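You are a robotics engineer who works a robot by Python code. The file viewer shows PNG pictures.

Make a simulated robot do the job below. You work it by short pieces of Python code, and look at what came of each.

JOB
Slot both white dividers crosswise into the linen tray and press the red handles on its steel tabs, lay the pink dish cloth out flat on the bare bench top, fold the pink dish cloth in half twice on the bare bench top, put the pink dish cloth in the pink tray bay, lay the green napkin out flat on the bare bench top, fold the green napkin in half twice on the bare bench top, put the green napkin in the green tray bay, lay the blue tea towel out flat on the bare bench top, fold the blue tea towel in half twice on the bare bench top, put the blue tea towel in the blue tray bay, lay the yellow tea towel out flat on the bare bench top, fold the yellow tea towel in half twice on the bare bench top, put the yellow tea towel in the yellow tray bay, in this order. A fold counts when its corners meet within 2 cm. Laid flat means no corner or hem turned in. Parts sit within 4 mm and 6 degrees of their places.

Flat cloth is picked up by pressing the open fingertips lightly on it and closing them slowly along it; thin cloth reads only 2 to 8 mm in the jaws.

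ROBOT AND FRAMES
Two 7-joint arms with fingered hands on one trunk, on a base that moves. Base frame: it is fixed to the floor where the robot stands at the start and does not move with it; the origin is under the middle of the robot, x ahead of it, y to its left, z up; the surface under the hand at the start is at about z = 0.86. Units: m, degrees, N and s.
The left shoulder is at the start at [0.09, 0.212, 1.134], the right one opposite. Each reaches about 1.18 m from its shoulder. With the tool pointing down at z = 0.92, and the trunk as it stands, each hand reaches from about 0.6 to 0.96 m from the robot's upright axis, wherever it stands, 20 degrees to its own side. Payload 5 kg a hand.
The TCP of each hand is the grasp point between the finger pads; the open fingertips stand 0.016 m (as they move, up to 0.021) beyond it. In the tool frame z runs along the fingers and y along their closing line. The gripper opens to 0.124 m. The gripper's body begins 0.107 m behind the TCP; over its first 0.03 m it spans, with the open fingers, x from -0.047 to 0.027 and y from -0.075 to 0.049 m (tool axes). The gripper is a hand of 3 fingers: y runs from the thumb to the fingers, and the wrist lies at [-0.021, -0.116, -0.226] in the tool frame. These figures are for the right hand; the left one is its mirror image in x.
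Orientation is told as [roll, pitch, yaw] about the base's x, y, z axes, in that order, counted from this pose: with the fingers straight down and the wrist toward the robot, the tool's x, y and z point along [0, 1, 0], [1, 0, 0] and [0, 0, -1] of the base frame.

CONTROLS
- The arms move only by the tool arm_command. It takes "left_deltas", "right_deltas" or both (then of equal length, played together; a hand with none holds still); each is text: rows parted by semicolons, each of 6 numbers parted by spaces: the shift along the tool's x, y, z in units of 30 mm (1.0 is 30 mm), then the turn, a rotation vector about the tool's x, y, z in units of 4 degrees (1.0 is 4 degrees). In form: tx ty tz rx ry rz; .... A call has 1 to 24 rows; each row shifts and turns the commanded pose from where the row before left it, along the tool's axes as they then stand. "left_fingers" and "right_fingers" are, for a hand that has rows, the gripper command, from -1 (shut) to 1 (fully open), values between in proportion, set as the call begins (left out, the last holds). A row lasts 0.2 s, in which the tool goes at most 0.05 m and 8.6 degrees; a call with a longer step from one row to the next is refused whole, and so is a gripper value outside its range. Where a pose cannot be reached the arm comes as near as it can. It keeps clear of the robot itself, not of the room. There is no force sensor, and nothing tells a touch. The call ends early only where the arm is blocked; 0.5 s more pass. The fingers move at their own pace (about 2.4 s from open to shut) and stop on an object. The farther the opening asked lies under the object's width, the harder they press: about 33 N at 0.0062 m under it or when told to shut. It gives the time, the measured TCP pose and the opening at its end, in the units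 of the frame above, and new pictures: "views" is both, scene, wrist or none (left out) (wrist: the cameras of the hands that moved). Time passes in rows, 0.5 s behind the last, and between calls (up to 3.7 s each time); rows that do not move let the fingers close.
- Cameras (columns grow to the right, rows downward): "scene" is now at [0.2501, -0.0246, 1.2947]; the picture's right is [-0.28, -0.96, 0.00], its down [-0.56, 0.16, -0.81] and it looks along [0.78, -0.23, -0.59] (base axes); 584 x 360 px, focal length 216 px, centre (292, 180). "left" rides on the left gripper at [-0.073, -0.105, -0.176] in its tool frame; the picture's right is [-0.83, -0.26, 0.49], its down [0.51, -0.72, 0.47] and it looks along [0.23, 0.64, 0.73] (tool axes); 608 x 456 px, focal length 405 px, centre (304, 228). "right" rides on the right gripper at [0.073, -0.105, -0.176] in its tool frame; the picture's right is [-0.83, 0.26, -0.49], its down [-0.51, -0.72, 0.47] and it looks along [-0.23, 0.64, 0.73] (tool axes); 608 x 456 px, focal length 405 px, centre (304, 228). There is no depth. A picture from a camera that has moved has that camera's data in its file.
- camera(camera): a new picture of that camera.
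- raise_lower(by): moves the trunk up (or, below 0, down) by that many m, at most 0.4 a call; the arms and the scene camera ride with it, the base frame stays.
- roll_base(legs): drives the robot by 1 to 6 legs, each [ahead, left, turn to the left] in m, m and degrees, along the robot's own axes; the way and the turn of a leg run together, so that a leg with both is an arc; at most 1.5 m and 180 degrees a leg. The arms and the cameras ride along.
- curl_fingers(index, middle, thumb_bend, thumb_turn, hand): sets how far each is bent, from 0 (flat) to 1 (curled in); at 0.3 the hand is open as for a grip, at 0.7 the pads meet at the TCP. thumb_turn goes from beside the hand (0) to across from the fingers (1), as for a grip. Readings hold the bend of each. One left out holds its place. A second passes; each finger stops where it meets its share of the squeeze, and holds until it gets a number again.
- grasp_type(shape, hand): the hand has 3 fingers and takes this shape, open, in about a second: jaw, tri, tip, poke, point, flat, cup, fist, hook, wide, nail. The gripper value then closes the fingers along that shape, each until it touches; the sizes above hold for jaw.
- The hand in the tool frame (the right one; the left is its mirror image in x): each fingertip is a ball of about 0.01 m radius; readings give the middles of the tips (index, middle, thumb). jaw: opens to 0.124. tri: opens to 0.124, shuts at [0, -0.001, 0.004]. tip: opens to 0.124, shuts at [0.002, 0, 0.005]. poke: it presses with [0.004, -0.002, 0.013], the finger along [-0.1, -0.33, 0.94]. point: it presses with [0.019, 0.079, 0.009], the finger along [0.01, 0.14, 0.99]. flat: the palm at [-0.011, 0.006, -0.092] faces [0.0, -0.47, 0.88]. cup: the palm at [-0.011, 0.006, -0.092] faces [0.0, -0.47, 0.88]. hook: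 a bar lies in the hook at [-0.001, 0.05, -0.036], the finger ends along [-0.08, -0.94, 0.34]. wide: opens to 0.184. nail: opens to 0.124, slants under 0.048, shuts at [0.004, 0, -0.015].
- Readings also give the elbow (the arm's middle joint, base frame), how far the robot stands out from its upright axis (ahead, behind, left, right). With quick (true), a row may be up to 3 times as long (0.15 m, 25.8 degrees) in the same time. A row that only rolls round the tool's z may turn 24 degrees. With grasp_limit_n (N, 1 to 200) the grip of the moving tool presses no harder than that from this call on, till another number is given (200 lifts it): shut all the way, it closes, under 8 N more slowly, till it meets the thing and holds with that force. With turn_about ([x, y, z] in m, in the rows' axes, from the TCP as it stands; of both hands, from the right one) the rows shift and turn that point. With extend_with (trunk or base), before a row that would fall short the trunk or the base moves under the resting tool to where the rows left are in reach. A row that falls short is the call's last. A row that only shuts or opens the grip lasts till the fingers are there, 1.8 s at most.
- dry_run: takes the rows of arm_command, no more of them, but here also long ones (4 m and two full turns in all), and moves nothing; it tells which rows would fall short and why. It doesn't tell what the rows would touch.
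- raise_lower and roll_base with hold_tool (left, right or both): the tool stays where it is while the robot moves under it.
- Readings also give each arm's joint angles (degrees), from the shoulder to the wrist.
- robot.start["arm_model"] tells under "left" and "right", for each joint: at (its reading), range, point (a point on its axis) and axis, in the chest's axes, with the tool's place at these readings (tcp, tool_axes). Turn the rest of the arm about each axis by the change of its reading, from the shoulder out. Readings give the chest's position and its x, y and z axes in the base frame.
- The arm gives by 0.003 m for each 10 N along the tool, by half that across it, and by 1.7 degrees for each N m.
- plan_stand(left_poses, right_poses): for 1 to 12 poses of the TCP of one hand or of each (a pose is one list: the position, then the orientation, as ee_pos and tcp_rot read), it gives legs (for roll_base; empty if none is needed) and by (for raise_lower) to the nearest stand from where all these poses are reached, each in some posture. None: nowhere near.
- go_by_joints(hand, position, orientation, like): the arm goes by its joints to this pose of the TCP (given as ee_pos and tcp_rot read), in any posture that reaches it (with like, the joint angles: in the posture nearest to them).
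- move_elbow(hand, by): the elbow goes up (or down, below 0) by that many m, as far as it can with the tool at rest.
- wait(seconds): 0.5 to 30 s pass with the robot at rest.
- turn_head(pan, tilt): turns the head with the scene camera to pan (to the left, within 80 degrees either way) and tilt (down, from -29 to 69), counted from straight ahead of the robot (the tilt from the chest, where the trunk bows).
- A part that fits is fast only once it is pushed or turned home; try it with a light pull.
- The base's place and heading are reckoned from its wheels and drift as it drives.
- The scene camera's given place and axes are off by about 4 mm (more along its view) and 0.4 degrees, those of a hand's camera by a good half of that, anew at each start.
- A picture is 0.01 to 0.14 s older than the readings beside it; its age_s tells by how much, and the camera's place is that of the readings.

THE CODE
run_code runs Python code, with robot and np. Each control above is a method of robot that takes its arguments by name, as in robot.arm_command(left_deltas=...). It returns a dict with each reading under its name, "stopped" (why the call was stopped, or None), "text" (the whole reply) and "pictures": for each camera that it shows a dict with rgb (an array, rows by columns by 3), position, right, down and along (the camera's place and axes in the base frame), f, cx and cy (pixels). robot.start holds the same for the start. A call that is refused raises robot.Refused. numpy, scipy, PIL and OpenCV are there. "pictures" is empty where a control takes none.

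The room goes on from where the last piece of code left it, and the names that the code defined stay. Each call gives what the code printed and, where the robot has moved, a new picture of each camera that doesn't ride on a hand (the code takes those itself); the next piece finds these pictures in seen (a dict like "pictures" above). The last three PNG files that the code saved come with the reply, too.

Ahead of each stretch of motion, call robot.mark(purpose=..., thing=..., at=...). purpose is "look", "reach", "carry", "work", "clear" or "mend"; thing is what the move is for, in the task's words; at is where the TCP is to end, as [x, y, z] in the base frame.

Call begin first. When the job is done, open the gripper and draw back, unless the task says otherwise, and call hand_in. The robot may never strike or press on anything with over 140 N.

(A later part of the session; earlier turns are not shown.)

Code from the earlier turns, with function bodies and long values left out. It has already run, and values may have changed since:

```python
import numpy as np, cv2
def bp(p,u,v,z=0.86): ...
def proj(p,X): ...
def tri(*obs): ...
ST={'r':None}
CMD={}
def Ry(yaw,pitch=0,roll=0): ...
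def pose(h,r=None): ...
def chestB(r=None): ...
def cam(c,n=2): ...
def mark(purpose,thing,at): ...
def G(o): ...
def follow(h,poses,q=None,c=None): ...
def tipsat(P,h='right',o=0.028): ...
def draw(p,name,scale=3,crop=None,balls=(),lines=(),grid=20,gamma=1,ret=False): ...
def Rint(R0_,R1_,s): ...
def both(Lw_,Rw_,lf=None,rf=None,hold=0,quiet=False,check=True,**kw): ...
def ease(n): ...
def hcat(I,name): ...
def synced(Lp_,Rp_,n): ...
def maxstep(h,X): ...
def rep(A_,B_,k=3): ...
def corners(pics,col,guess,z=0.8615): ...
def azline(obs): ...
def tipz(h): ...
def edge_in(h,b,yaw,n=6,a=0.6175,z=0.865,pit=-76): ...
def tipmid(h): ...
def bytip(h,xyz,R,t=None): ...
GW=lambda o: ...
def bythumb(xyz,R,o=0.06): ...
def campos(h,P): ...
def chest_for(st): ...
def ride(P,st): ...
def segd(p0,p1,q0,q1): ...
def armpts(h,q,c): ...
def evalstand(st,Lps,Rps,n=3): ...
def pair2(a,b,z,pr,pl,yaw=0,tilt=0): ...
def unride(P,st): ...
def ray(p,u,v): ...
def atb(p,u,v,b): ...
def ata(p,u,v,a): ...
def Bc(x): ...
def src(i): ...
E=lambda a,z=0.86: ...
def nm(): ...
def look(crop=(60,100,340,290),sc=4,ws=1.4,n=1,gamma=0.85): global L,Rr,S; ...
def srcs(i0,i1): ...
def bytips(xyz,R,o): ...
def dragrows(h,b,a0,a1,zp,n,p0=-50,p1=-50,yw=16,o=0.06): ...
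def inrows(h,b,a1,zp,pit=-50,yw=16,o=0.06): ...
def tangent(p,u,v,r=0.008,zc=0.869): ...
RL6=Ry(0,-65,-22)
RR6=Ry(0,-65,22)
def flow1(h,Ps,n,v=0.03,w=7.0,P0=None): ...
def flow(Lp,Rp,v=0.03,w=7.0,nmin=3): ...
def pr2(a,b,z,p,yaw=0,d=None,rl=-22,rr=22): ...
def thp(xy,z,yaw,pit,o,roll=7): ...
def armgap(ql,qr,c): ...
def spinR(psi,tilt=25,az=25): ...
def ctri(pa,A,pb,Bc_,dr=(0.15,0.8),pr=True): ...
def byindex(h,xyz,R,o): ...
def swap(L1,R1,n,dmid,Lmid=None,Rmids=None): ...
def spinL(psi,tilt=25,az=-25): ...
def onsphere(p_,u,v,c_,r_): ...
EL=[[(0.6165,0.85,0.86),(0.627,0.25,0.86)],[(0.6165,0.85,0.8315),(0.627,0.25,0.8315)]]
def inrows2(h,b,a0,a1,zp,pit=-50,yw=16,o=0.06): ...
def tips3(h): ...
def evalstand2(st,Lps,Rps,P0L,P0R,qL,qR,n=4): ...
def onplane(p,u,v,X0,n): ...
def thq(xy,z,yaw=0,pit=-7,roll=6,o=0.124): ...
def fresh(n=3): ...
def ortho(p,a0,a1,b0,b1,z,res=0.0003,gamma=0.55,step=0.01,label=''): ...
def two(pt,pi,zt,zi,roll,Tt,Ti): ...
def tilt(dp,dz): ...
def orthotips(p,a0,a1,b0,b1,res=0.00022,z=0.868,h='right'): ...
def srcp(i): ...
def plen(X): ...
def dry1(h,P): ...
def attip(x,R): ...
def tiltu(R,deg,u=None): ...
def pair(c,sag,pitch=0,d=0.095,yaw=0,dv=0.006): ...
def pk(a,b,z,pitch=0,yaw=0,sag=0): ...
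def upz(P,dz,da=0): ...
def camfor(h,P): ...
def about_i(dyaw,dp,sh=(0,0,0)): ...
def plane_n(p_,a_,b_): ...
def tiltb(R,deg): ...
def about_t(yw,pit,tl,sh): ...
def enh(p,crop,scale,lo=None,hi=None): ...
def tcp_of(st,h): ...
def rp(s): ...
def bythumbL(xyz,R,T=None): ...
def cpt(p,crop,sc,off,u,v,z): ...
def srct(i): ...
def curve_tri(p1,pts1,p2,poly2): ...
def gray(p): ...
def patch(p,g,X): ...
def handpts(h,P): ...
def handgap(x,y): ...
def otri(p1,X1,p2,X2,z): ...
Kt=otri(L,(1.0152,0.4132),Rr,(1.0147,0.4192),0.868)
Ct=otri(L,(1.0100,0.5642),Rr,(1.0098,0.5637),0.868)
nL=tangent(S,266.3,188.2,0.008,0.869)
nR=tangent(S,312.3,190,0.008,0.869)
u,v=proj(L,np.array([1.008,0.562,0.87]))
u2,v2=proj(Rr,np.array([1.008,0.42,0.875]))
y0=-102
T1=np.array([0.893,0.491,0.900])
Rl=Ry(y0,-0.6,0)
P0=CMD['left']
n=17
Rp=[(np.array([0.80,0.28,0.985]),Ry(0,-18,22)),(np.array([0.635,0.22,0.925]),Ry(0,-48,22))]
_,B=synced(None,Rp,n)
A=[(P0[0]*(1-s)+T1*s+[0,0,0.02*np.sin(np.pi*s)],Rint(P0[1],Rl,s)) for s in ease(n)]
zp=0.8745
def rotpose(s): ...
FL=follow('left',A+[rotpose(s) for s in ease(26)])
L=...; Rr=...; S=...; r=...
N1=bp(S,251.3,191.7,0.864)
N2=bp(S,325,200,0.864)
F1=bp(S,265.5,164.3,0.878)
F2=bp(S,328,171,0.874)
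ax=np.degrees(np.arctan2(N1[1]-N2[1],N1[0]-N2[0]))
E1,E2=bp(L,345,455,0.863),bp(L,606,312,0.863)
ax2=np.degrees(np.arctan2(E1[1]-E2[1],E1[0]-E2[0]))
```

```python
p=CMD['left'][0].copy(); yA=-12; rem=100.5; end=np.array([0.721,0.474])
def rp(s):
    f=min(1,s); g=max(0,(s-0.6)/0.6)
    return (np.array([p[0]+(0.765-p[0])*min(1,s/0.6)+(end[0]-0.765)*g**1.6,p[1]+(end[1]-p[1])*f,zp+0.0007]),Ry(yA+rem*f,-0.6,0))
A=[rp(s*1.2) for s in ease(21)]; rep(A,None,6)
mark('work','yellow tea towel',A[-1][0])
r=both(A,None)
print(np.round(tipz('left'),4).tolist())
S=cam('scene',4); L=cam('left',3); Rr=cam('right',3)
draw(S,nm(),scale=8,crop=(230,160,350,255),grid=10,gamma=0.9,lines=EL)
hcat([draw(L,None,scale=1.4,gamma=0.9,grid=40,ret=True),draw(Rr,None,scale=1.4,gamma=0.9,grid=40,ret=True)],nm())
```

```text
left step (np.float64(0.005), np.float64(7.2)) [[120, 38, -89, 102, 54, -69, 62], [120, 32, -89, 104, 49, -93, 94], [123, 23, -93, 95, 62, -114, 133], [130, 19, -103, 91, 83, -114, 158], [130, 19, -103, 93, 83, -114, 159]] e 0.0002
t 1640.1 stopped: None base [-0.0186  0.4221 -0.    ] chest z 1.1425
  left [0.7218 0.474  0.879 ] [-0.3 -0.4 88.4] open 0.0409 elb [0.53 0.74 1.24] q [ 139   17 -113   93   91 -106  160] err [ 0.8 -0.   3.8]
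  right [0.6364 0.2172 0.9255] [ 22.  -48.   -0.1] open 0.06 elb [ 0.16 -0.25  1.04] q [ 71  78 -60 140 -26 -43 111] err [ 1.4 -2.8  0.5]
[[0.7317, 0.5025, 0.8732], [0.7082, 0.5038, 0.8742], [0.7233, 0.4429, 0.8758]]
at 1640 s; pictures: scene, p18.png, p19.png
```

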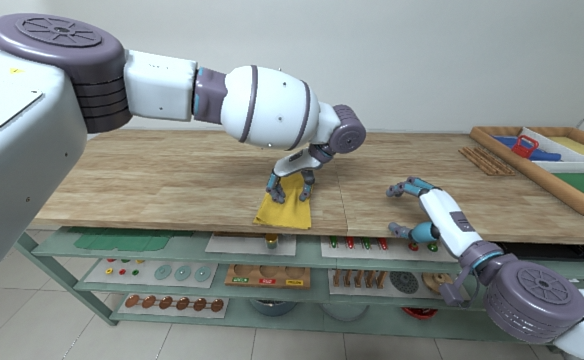

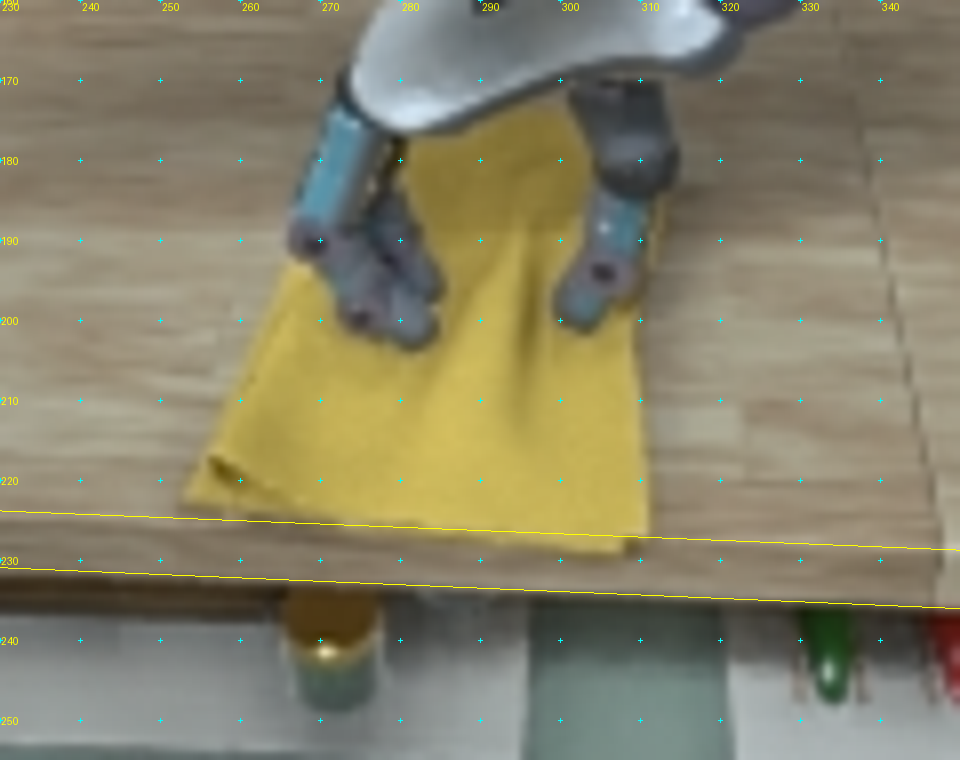

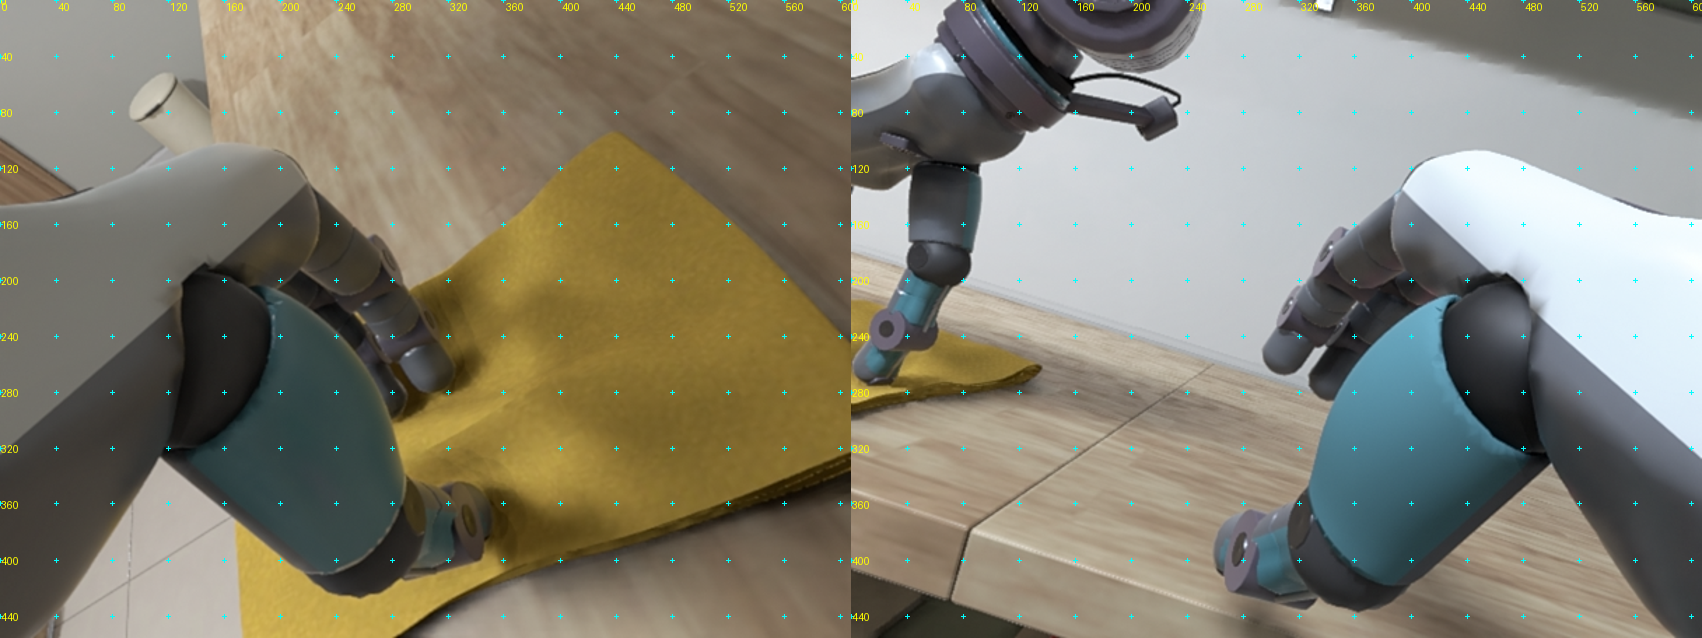

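```python
print('K bot',np.round(bp(S,252.8,222.3,0.863),4),'K top',np.round(bp(S,256,216.5,0.876),4),'C',np.round(bp(S,308,229.2,0.862),4),np.round(bp(S,311.3,227,0.866),4))
FLc=bp(L,437,93,0.872); print('far left',np.round(FLc,4))
X,e=tri((Rr,136,263),(S,314.5,178.5)); print('far right?',np.round(bp(Rr,136,263,0.869),4))
print('right edge',[np.round(bp(L,u,v,0.864)[:2],4).tolist() for u,v in ((285,455),(380,403),(480,378),(606,345))])
print('left edge',[np.round(bp(S,u,v,0.866)[:2],4).tolist() for u,v in ((256,215),(261,203),(265.5,193))])
draw(S,nm(),scale=18,crop=(245,195,320,240),grid=5,gamma=1.2,lines=EL)
```

```text
K bot [0.6276 0.5722 0.863 ] K top [0.637  0.5641 0.876 ] C [0.615  0.4239 0.862 ] [0.6195 0.4156 0.866 ]
far left [0.8455 0.5657 0.872 ]
far right? [0.8529 0.4117 0.869 ]
right edge [[0.6826, 0.4213], [0.7358, 0.4232], [0.7798, 0.4145], [0.8262, 0.4058]]
left edge [[0.6522, 0.5684], [0.7019, 0.5642], [0.7486, 0.5591]]
at 1640 s; pictures: p20.png
```

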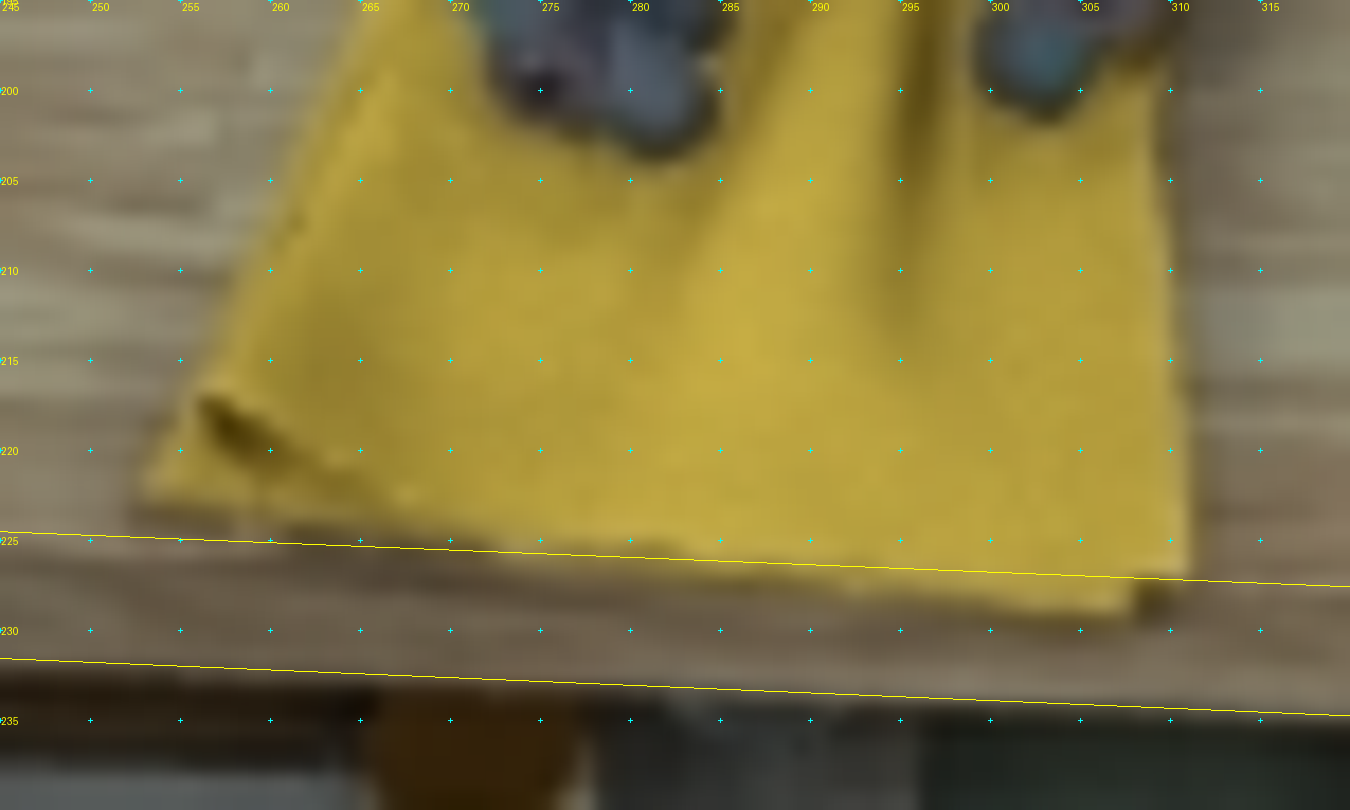

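```python
P0=CMD['left']
A=[(P0[0]+np.array([-0.0255*s,0.002*s,0.0006*min(1,3*s)]),Ry(88.5+6.2*s,-0.6,0)) for s in ease(7)]
rep(A,None,6)
r=both(A,None,quiet=True); print(np.round(tipz('left'),4).tolist(),ST['r']['left_opening'])
Sa=cam('scene',3)
print('K bot etc'); draw(Sa,nm(),scale=14,crop=(245,195,330,245),grid=5,gamma=1.2,lines=EL)
```

```text
left step (np.float64(0.005), np.float64(1.1)) [[139, 17, -113, 94, 91, -106, 161], [139, 18, -113, 96, 95, -108, 168], [139, 18, -113, 96, 95, -108, 168]] e 0.0001
[[0.7032, 0.5047, 0.8742], [0.6798, 0.5033, 0.8753], [0.7015, 0.4445, 0.8768]] 0.0409
K bot etc
at 1642 s; pictures: scene, p21.png
```

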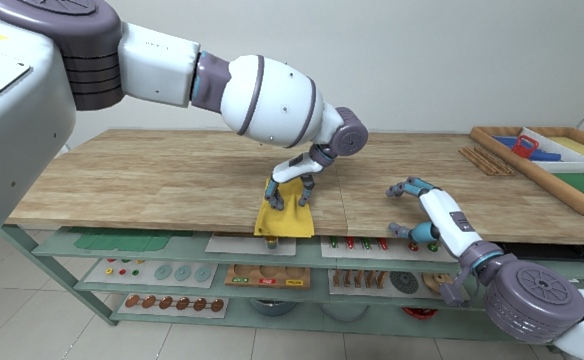

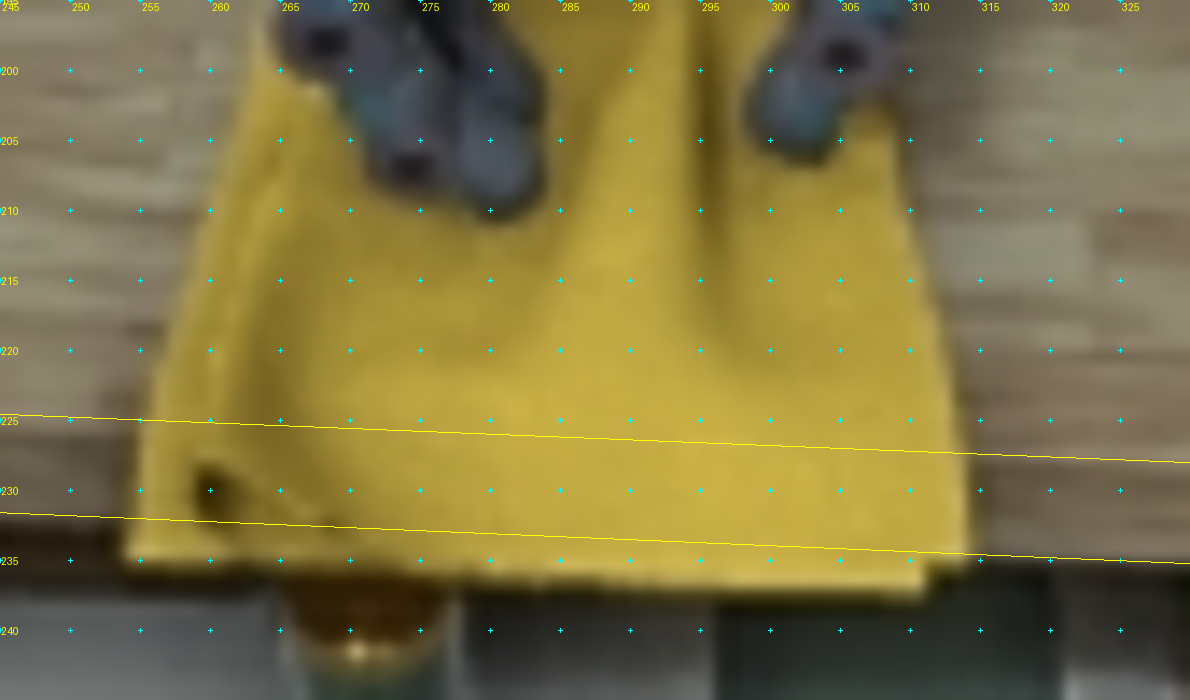

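```python
P0=CMD['left']
A=[(P0[0]+np.array([0,db,dz_]),Ry(94.7-dy,-0.6,0)) for db,dz_,dy in ((0.001,0.002,0.3),(0.003,0.0035,1),(0.006,0.0045,2),(0.009,0.0055,3),(0.011,0.007,3.8),(0.012,0.012,4.2),(0.012,0.026,5))]
mark('clear','yellow tea towel',A[-1][0])
r=both(A,None,lf=GW(0.056)); print(np.round(tipz('left'),4).tolist())
S=cam('scene',5); L=cam('left',3)
draw(S,nm(),scale=12,crop=(240,170,335,245),grid=5,gamma=1.2,lines=EL)
draw(L,nm(),scale=1.8,gamma=1,grid=40)
```

```text
t 1643.8 stopped: None base [-0.0186  0.4221 -0.    ] chest z 1.1432
  left [0.6951 0.4879 0.9017] [-0.3 -0.7 89.5] open 0.0567 elb [0.51 0.75 1.29] q [ 146   17 -119   98   97 -103  162] err [-0.4 -0.1 -0.1]
  right [0.6364 0.2178 0.926 ] [ 22.  -48.   -0.1] open 0.06 elb [ 0.16 -0.25  1.04] q [ 71  78 -60 140 -27 -43 111] err [ 1.4 -2.2  1. ]
[[0.7039, 0.5253, 0.8975], [0.6811, 0.5261, 0.8971], [0.6948, 0.4486, 0.8976]]
at 1644 s; pictures: scene, p22.png, p23.png
```

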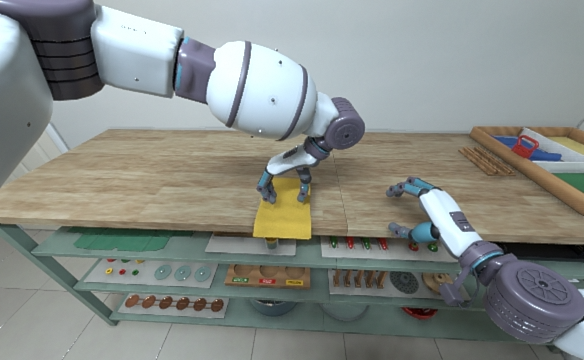

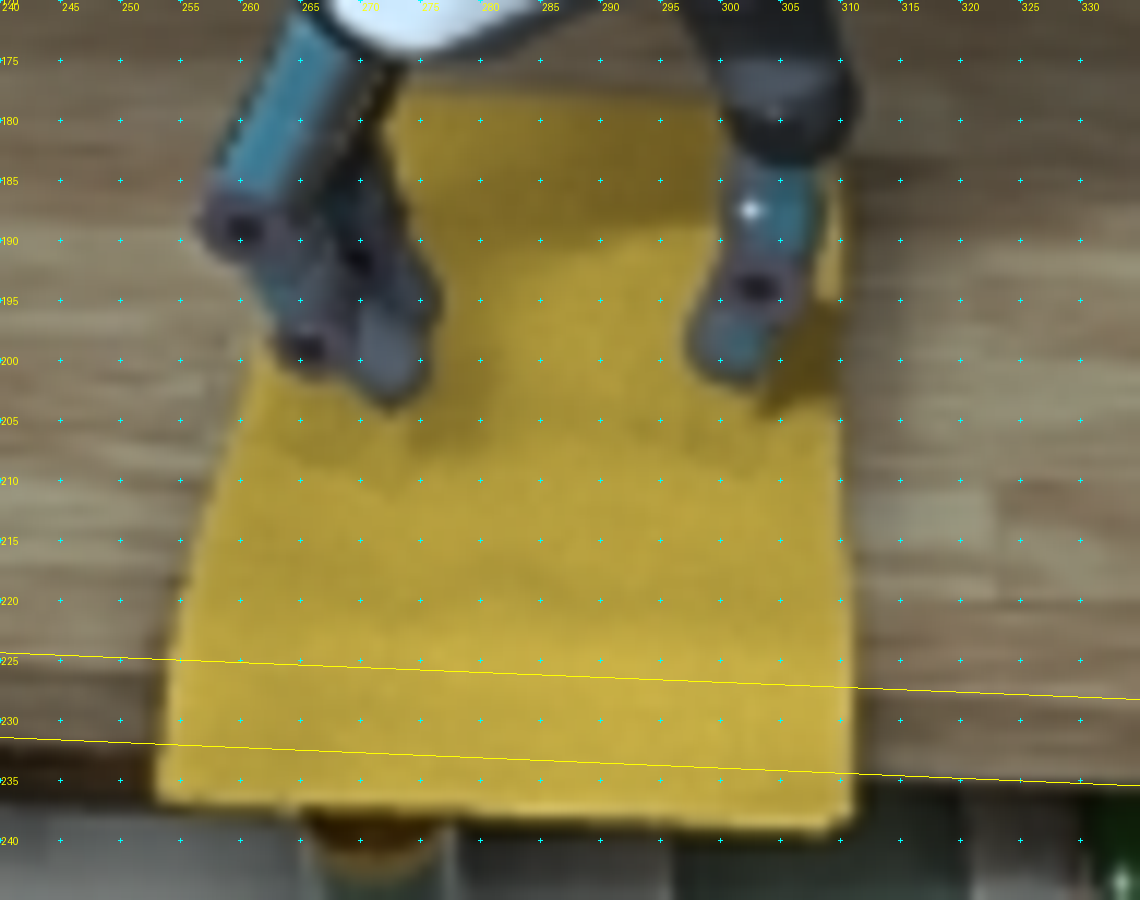

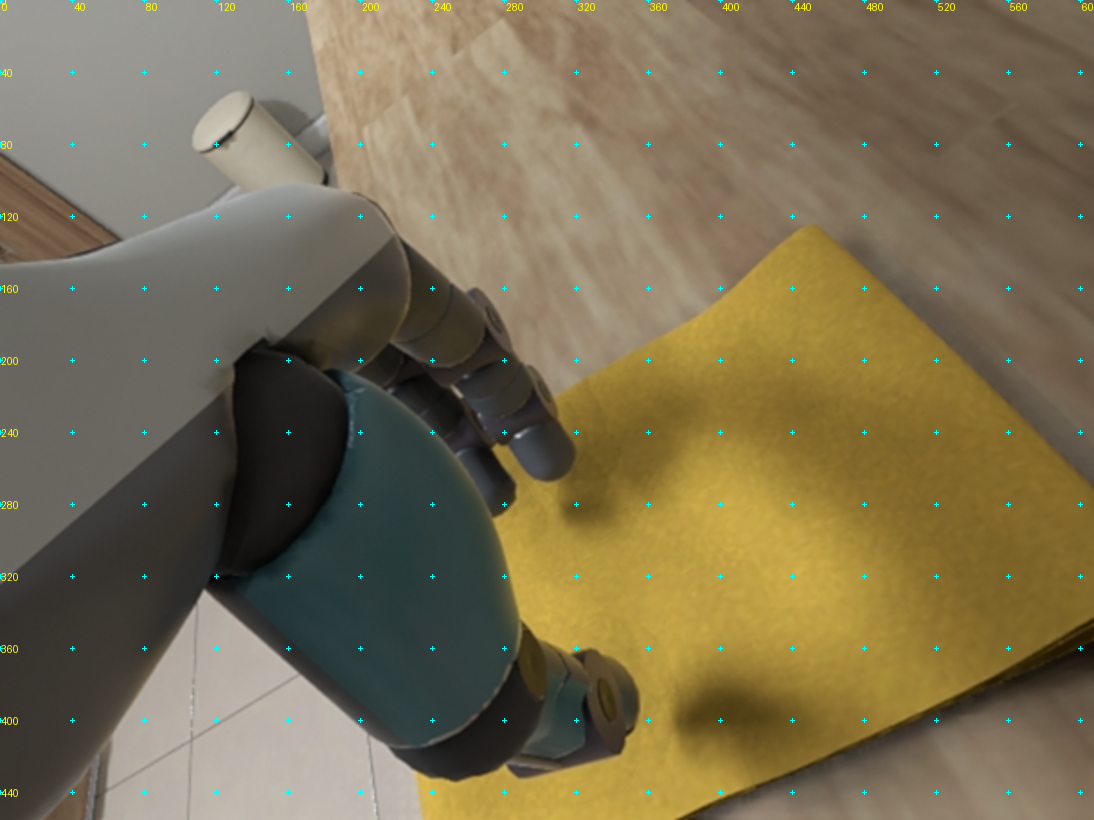

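```python
S3=S
print([np.round(bp(S3,u,v,0.853),4).tolist() for u,v in ((253,237),(308,239.3),(311.3,238))])
Lp=[(np.array([0.69,0.497,0.94]),Ry(62,-8,-5)),(np.array([0.668,0.52,0.972]),Ry(22,-35,-15)),(np.array([0.630,0.538,0.962]),Ry(3,-57,-21)),(np.array([0.588,0.545,0.915]),Ry(0,-69,-24)),bythumb([0.563,0.544,0.831],Ry(0,-68,-23))]
Rp=[(np.array([0.62,0.29,0.92]),Ry(0,-54,22)),(np.array([0.592,0.375,0.895]),Ry(0,-61,22)),bythumb([0.563,0.436,0.829],RR6)]
A,B=flow(Lp,Rp,v=0.022,w=6.5); rep(A,B,6)
FL=follow('left',A); FR=follow('right',B)
print(len(A),'armgap',round(min(armgap(x[0],y[0],chestB()) for x,y in zip(FL,FR)),3),[round(handgap(x,y),2) for x,y in zip(A,B)])
print([np.round(tipsat(P,'left',0.06)[2][[0,2]],3).tolist() for P in A])
```

```text
[[0.5875, 0.5636, 0.853], [0.5903, 0.4232, 0.853], [0.595, 0.415, 0.853]]
left step (np.float64(0.019), np.float64(6.8)) [[147, 18, -119, 100, 96, -102, 161], [153, 21, -122, 114, 79, -97, 149], [160, 26, -133, 135, 40, -91, 148], [149, 47, -144, 144, -25, -86, 137], [128, 54, -146, 139, -64, -90, 135], [125, 52, -146, 137, -65, -92, 135]] e 0.0049
right step (np.float64(0.011), np.float64(0.8)) [[71, 77, -61, 140, -27, -44, 111], [70, 71, -62, 142, -32, -50, 107], [67, 62, -65, 142, -41, -56, 103], [64, 52, -69, 140, -52, -60, 99], [62, 46, -72, 137, -60, -61, 98], [62, 45, -73, 136, -62, -62, 97]] e 0.0002
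27 armgap 0.11 [0.25, 0.24, 0.24, 0.23, 0.22, 0.21, 0.21, 0.2, 0.19, 0.18, 0.17, 0.17, 0.17, 0.17, 0.17, 0.18, 0.18, 0.18, 0.17, 0.16, 0.15, 0.14, 0.14, 0.13, 0.12, 0.12, 0.11]
[[0.693, 0.902], [0.69, 0.907], [0.687, 0.912], [0.683, 0.917], [0.679, 0.922], [0.675, 0.928], [0.67, 0.933], [0.666, 0.936], [0.662, 0.939], [0.658, 0.942], [0.654, 0.943], [0.65, 0.945], [0.645, 0.945], [0.641, 0.946], [0.638, 0.946], [0.635, 0.946], [0.63, 0.944], [0.625, 0.94], [0.617, 0.934], [0.608, 0.923], [0.596, 0.91], [0.586, 0.896], [0.578, 0.88], [0.571, 0.866], [0.567, 0.853], [0.565, 0.841], [0.563, 0.831]]
at 1644 s; pictures: none, as the robot has not moved
```

```python
mark('reach','yellow tea towel',A[-1][0])
r=both(A,B,lf=GW(0.06))
L=cam('left',4); Rr=cam('right',4); S=cam('scene',4)
draw(S,nm(),scale=8,crop=(230,165,340,260),grid=10,gamma=0.9)
hcat([draw(L,None,scale=3,crop=(250,180,570,420),gamma=0.8,grid=20,ret=True),draw(Rr,None,scale=3,crop=(40,180,360,420),gamma=0.8,grid=20,ret=True)],nm())
```

```text
t 1650.4 stopped: None base [-0.0186  0.4221 -0.    ] chest z 1.1422
  left [0.5751 0.5443 0.8691] [-22.6 -68.3  -0.6] open 0.0595 elb [0.3  1.04 1.04] q [ 108   62 -124  137  -69  -78  129] err [-0.7 -0.9 -0.9]
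  right [0.5816 0.4339 0.8671] [ 22.4 -64.9  -0.3] open 0.06 elb [ 0.25 -0.1   0.81] q [ 62  45 -72 136 -61 -61  98] err [ 3.8 -1.  -0.2]
at 1650 s; pictures: scene, p24.png, p25.png
```

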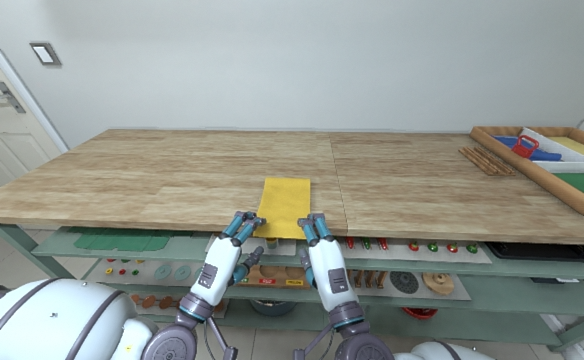

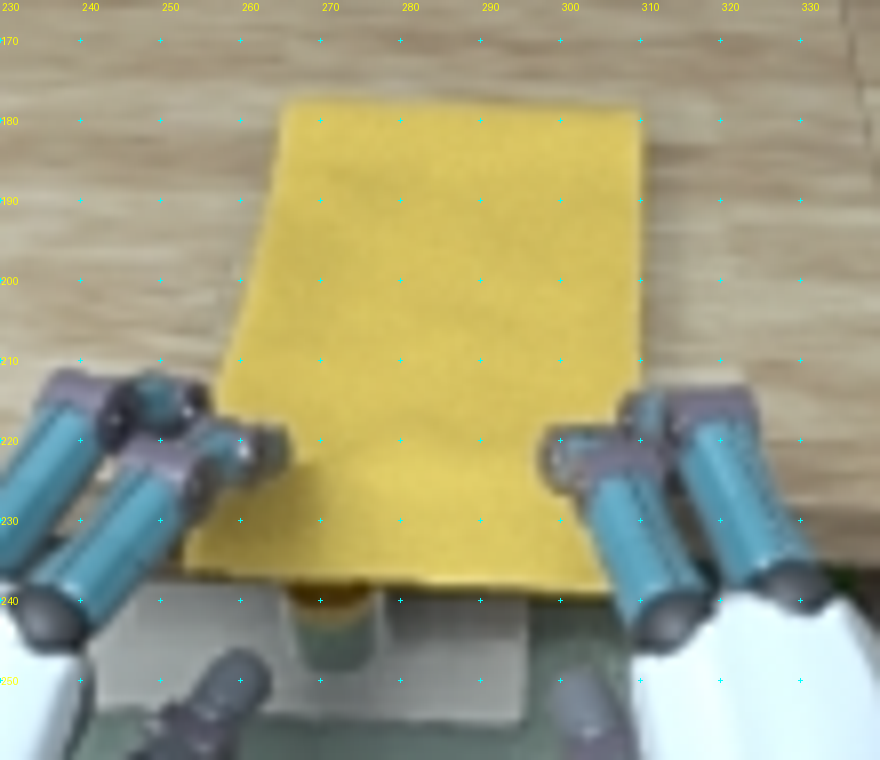

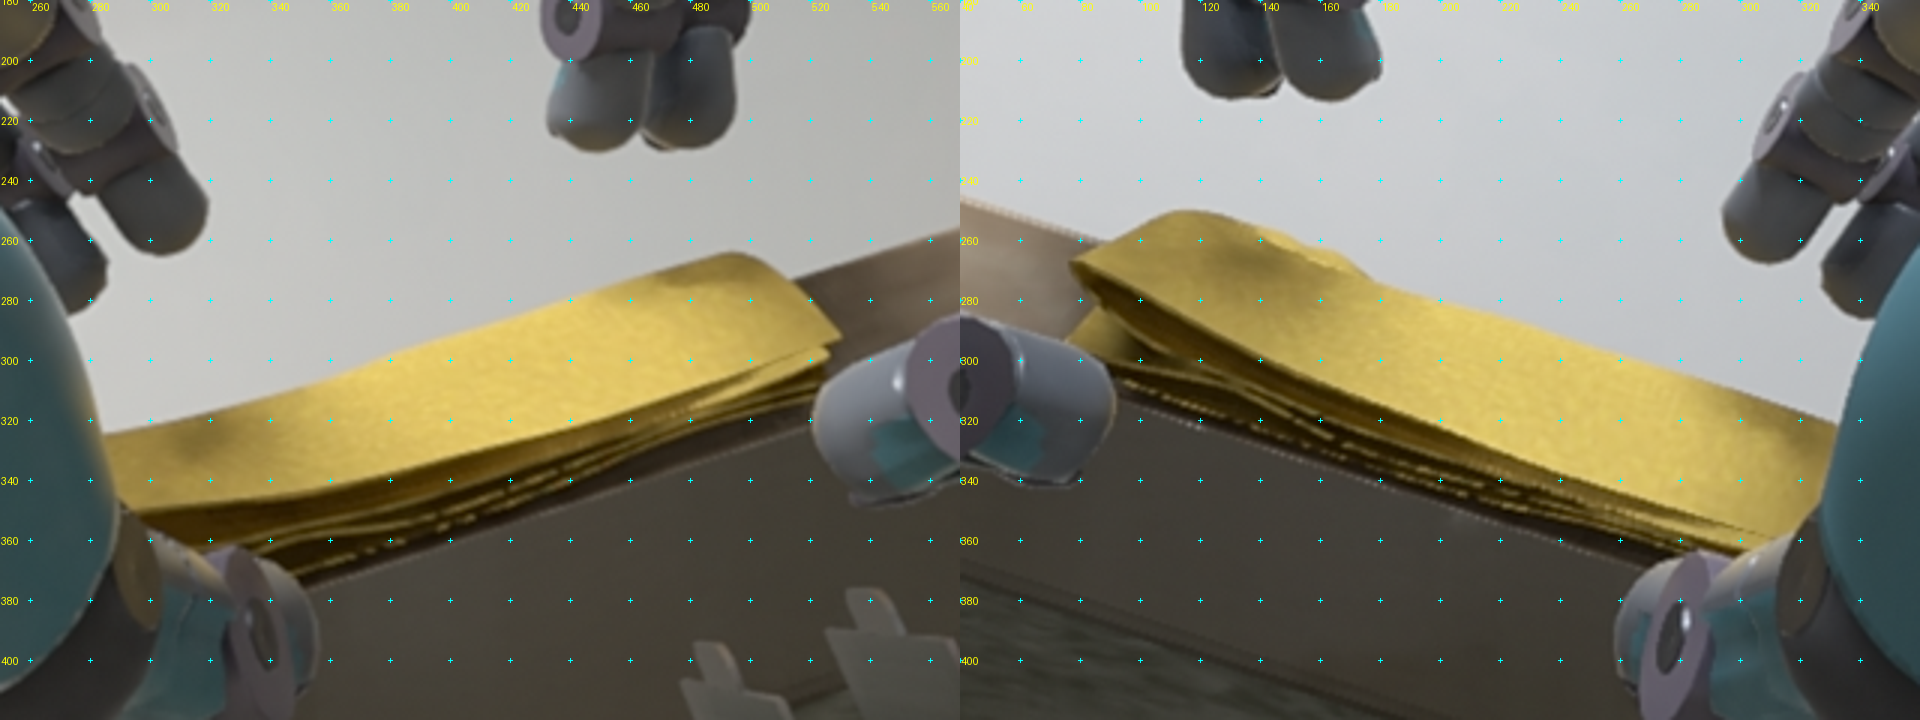

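```python
print('Ktop',tri((Rr,76.5,267),(S3,253.3,235))); print('Kbot',tri((Rr,75,294),(S3,253,237)))
print('Ctop',tri((L,531,292),(S3,311.3,237.8)),tri((L,527,298),(S3,308.5,239.3)))
LB=curve_tri(L,[(350,371),(380,361),(420,348),(450,338),(480,324)],Rr,[(75,294),(95,307),(130,319),(170,331),(210,343),(250,356),(280,364)])
LT=curve_tri(L,[(300,351),(350,344),(400,333),(450,319),(490,305)],Rr,[(76.5,267),(100,279),(140,298),(180,315),(220,331),(260,345),(310,359)])
hcat([enh(L,(460,255,550,345),9),enh(Rr,(55,240,165,335),9)],nm())
```

```text
Ktop (array([0.5941, 0.5652, 0.8521]), [array([1.6, 0.3]), array([-0.3,  0.1])])
Kbot (array([0.6012, 0.5666, 0.8372]), [array([-4. , -0.7]), array([ 0.7, -0.3])])
Ctop (array([0.6015, 0.4152, 0.8464]), [array([1.3, 0. ]), array([-0.2, -0.2])]) (array([0.5975, 0.4218, 0.8441]), [array([0.2, 0. ]), array([-0., -0.])])
(350, 371) [ 89.5 303.4] [0.5605 0.5339 0.8378] 0.0
(380, 361) [ 93.7 306.2] [0.5417 0.5223 0.8386] 0.0
(420, 348) [120.2 315.6] [0.5337 0.5066 0.8389] 0.0
(450, 338) [153.7 326.1] [0.5361 0.4929 0.8389] 0.0
(480, 324) [114.9 313.8] [0.4994 0.4942 0.8414] 0.0
(300, 351) [ 76.5 267. ] [0.571  0.5532 0.8526] 1.3
(350, 344) [111.9 284.6] [0.5649 0.5296 0.8491] 0.0
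(400, 333) [149.2 301.9] [0.5584 0.5066 0.8469] 0.0
(450, 319) [180.6 315.2] [0.5453 0.4866 0.8459] 0.0
(490, 305) [191.5 319.6] [0.5256 0.4765 0.8462] 0.0
at 1650 s; pictures: p26.png
```

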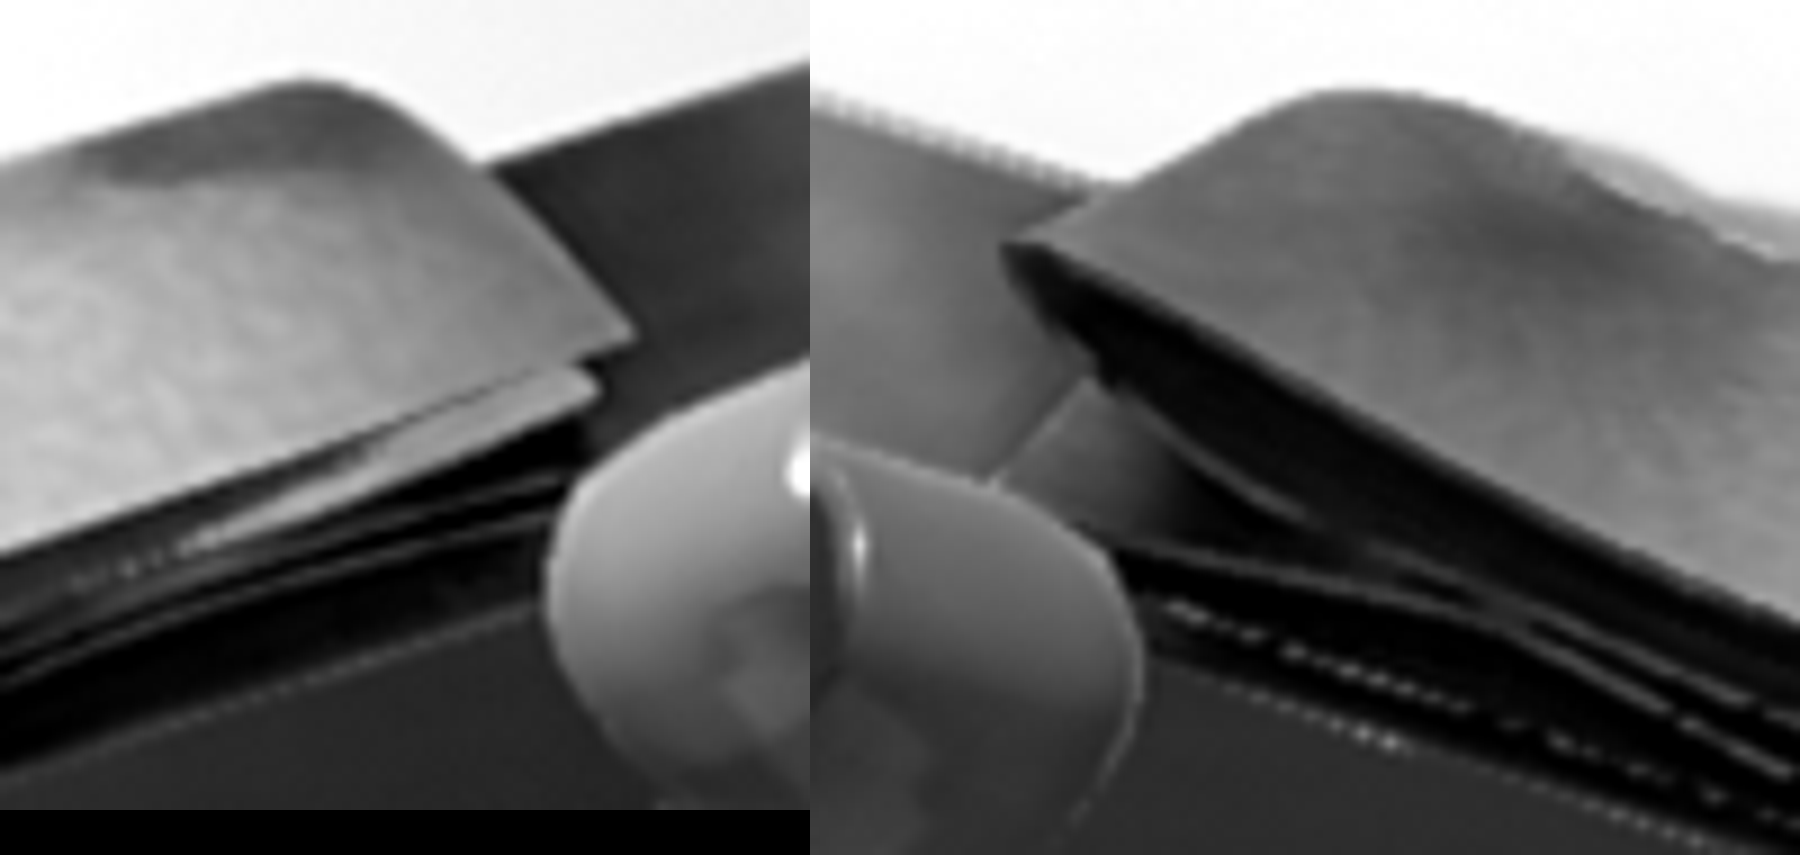

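```python
print([np.round(ata(L,u,v,0.604),4).tolist() for u,v in ((350,371),(420,348),(500,317),(521,311))],[np.round(ata(Rr,u,v,0.604),4).tolist() for u,v in ((95,307),(170,331),(280,364))])
bl,br=0.5455,0.439
A=[bythumb([a,bl,z],RL6) for a,z in ((0.574,0.822),(0.592,0.818),(0.606,0.818),(0.610,0.822),(0.610,0.829))]
B=[bythumb([a,br,z],RR6) for a,z in ((0.573,0.821),(0.590,0.817),(0.605,0.817),(0.609,0.821),(0.609,0.828))]
mark('reach','yellow tea towel',A[-1][0])
r=both(A,B,quiet=True)
for h in ('left','right'): print(h,np.round(tipz(h),4).tolist())
L=cam('left',3); Rr=cam('right',3)
hcat([draw(L,None,scale=3,crop=(250,180,570,420),gamma=0.7,grid=20,ret=True),draw(Rr,None,scale=3,crop=(40,180,360,420),gamma=0.7,grid=20,ret=True)],nm())
```

```text
[[0.604, 0.5302, 0.8362], [0.604, 0.4885, 0.8363], [0.604, 0.4381, 0.8388], [0.604, 0.4251, 0.8384]] [[0.604, 0.5516, 0.8339], [0.604, 0.5055, 0.8341], [0.604, 0.44, 0.8356]]
left [[0.6431, 0.5365, 0.9029], [0.6508, 0.5586, 0.898], [0.611, 0.5452, 0.8289]]
right [[0.643, 0.4471, 0.9003], [0.6515, 0.4241, 0.8967], [0.6109, 0.4387, 0.8269]]
at 1652 s; pictures: scene, p27.png
```

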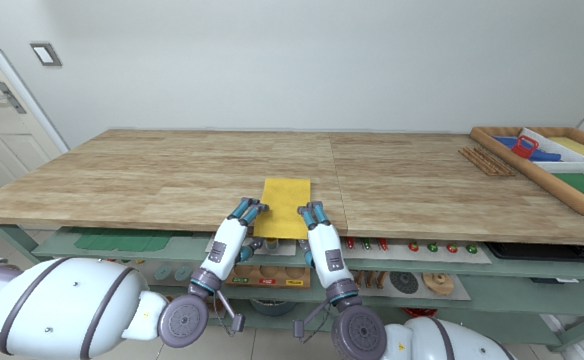

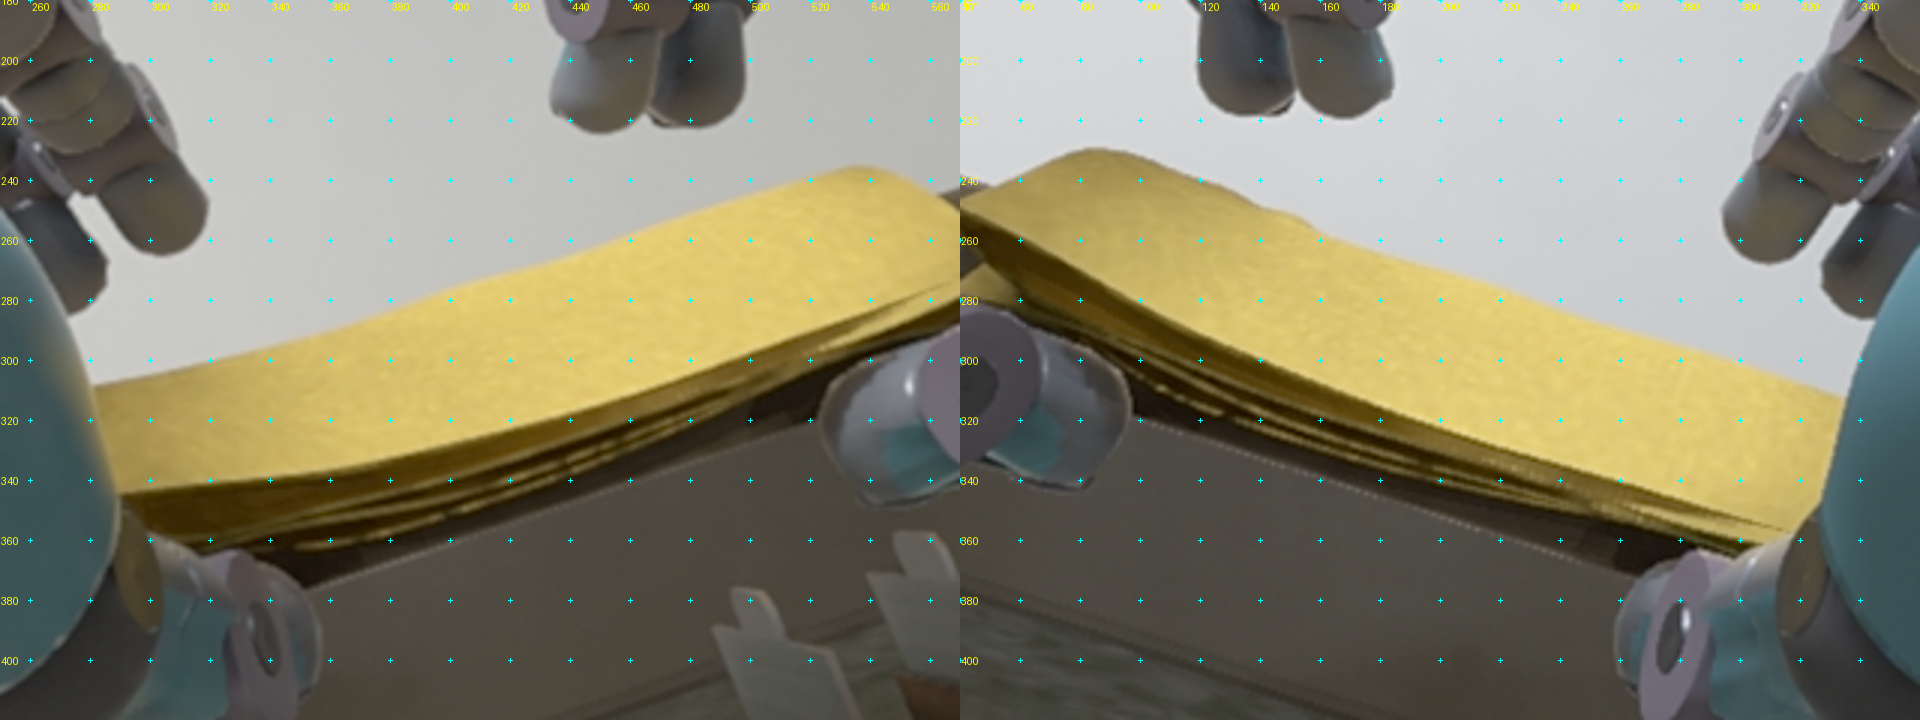

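```python
L0,R0=CMD['left'],CMD['right']
sq=[(-0.0015,0.0005),(-0.004,0.001),(-0.007,0.002),(-0.0095,0.003),(-0.0115,0.003),(-0.013,0.004),(-0.014,0.004),(-0.014,0.005),(-0.014,0.006)]
A=[(L0[0]+[da,0,dz],L0[1]) for da,dz in sq]; B=[(R0[0]+[da*0.9,0,dz],R0[1]) for da,dz in sq]
r=both(A,B,lf=-1,rf=-1,grasp_limit_n=12,quiet=True)
for h in ('left','right'): print(h,np.round(tipz(h),4).tolist(),ST['r'][h+'_bend'],ST['r'][h+'_opening'],np.round(pose(h)[0],4))
S=cam('scene',3); L=cam('left',5); Rr=cam('right',5)
draw(S,nm(),scale=7,crop=(220,160,350,260),grid=10,gamma=0.9)
hcat([draw(L,None,scale=3.3,crop=(270,190,570,380),gamma=0.6,grid=20,ret=True),draw(Rr,None,scale=3.3,crop=(50,190,350,380),gamma=0.6,grid=20,ret=True)],nm())
```

```text
left [[0.6162, 0.5346, 0.8785], [0.624, 0.559, 0.8758], [0.5976, 0.545, 0.8345]] [0.69, 0.7, 0.57, 1.0] 0.0194 [0.6112 0.5463 0.873 ]
right [[0.6175, 0.4471, 0.8771], [0.6253, 0.4253, 0.8734], [0.6092, 0.4394, 0.8547]] [0.69, 0.7, 0.68, 1.0] 0.0012 [0.6125 0.4374 0.8696]
at 1655 s; pictures: scene, p28.png, p29.png
```

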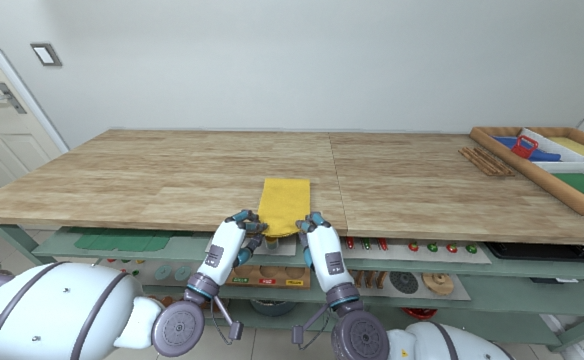

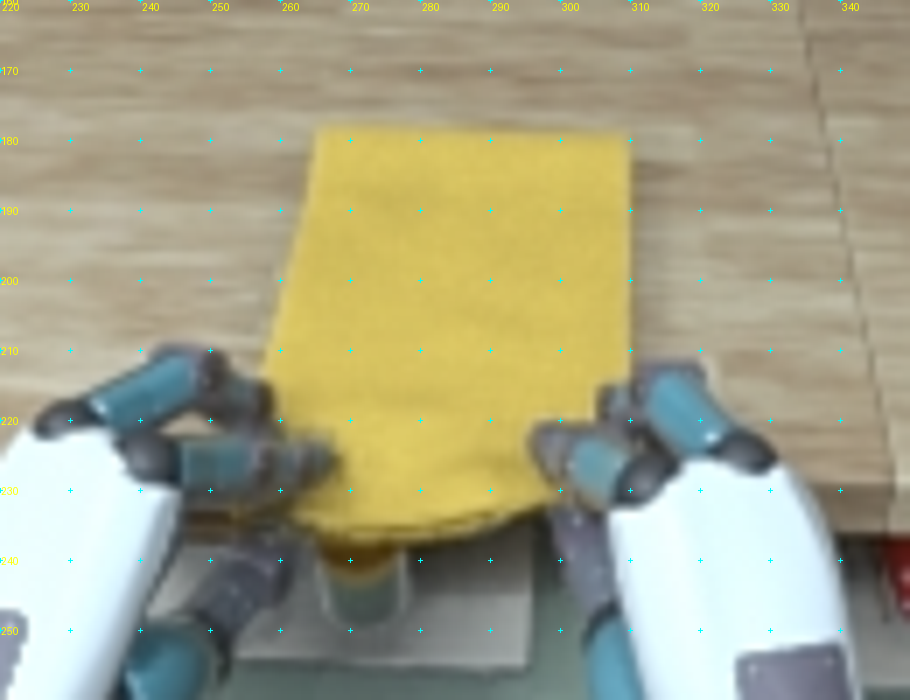

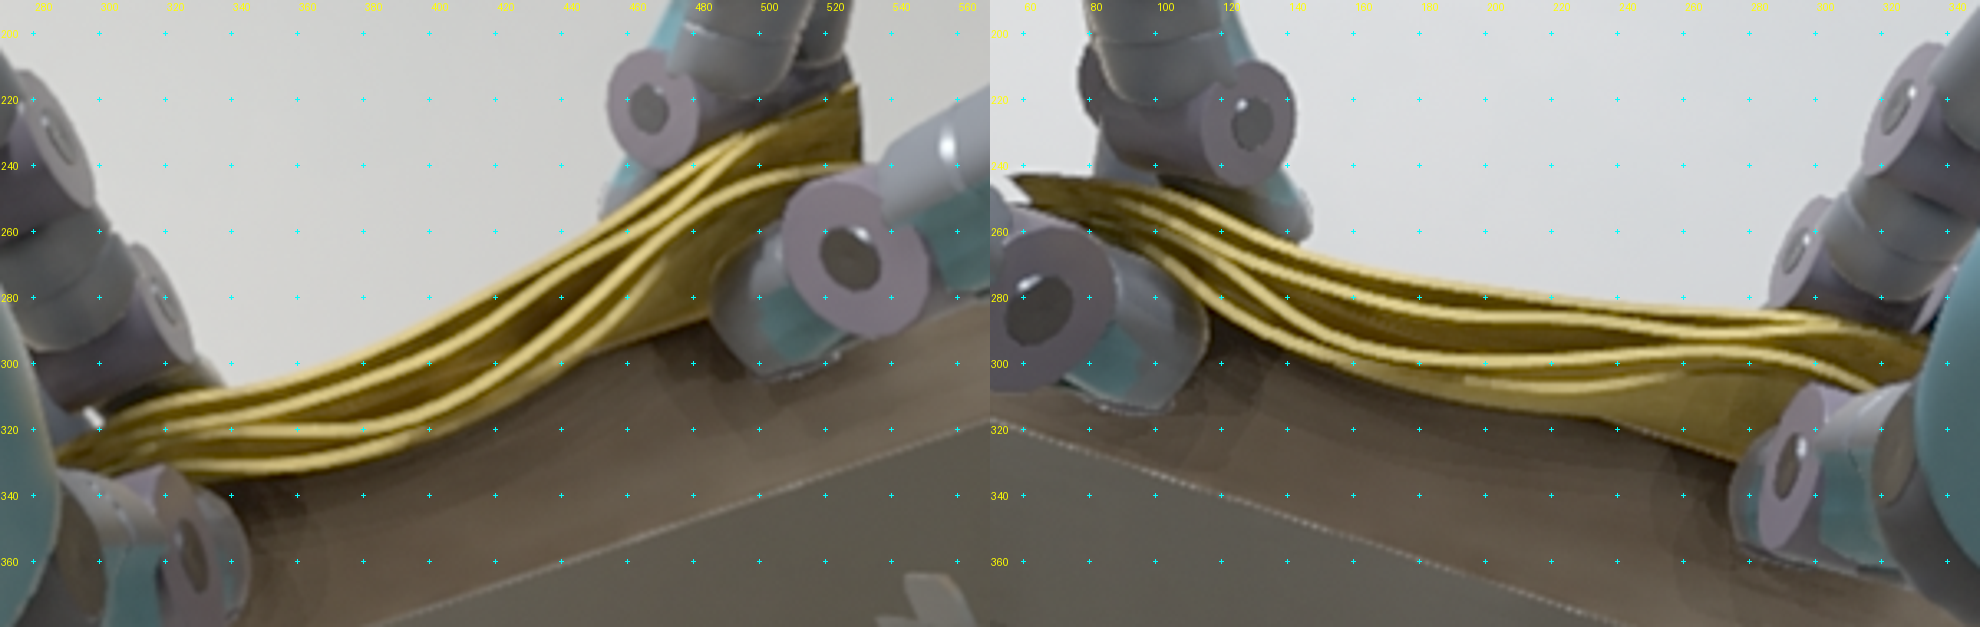

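```python
o_=robot.camera(camera='left'); print({k:o_[k] for k in o_ if k.startswith('left_') and ('bend' in k or 'open' in k or 'finger' in k)})
print(o_['text'][:300])
L=cam('left',3); Rr=cam('right',3)
hcat([draw(L,None,scale=3.3,crop=(270,190,570,400),gamma=0.6,grid=20,ret=True),draw(Rr,None,scale=3.3,crop=(20,190,320,400),gamma=0.6,grid=20,ret=True)],nm())
```

```text
{}
taken
at 1655 s; pictures: p30.png
```

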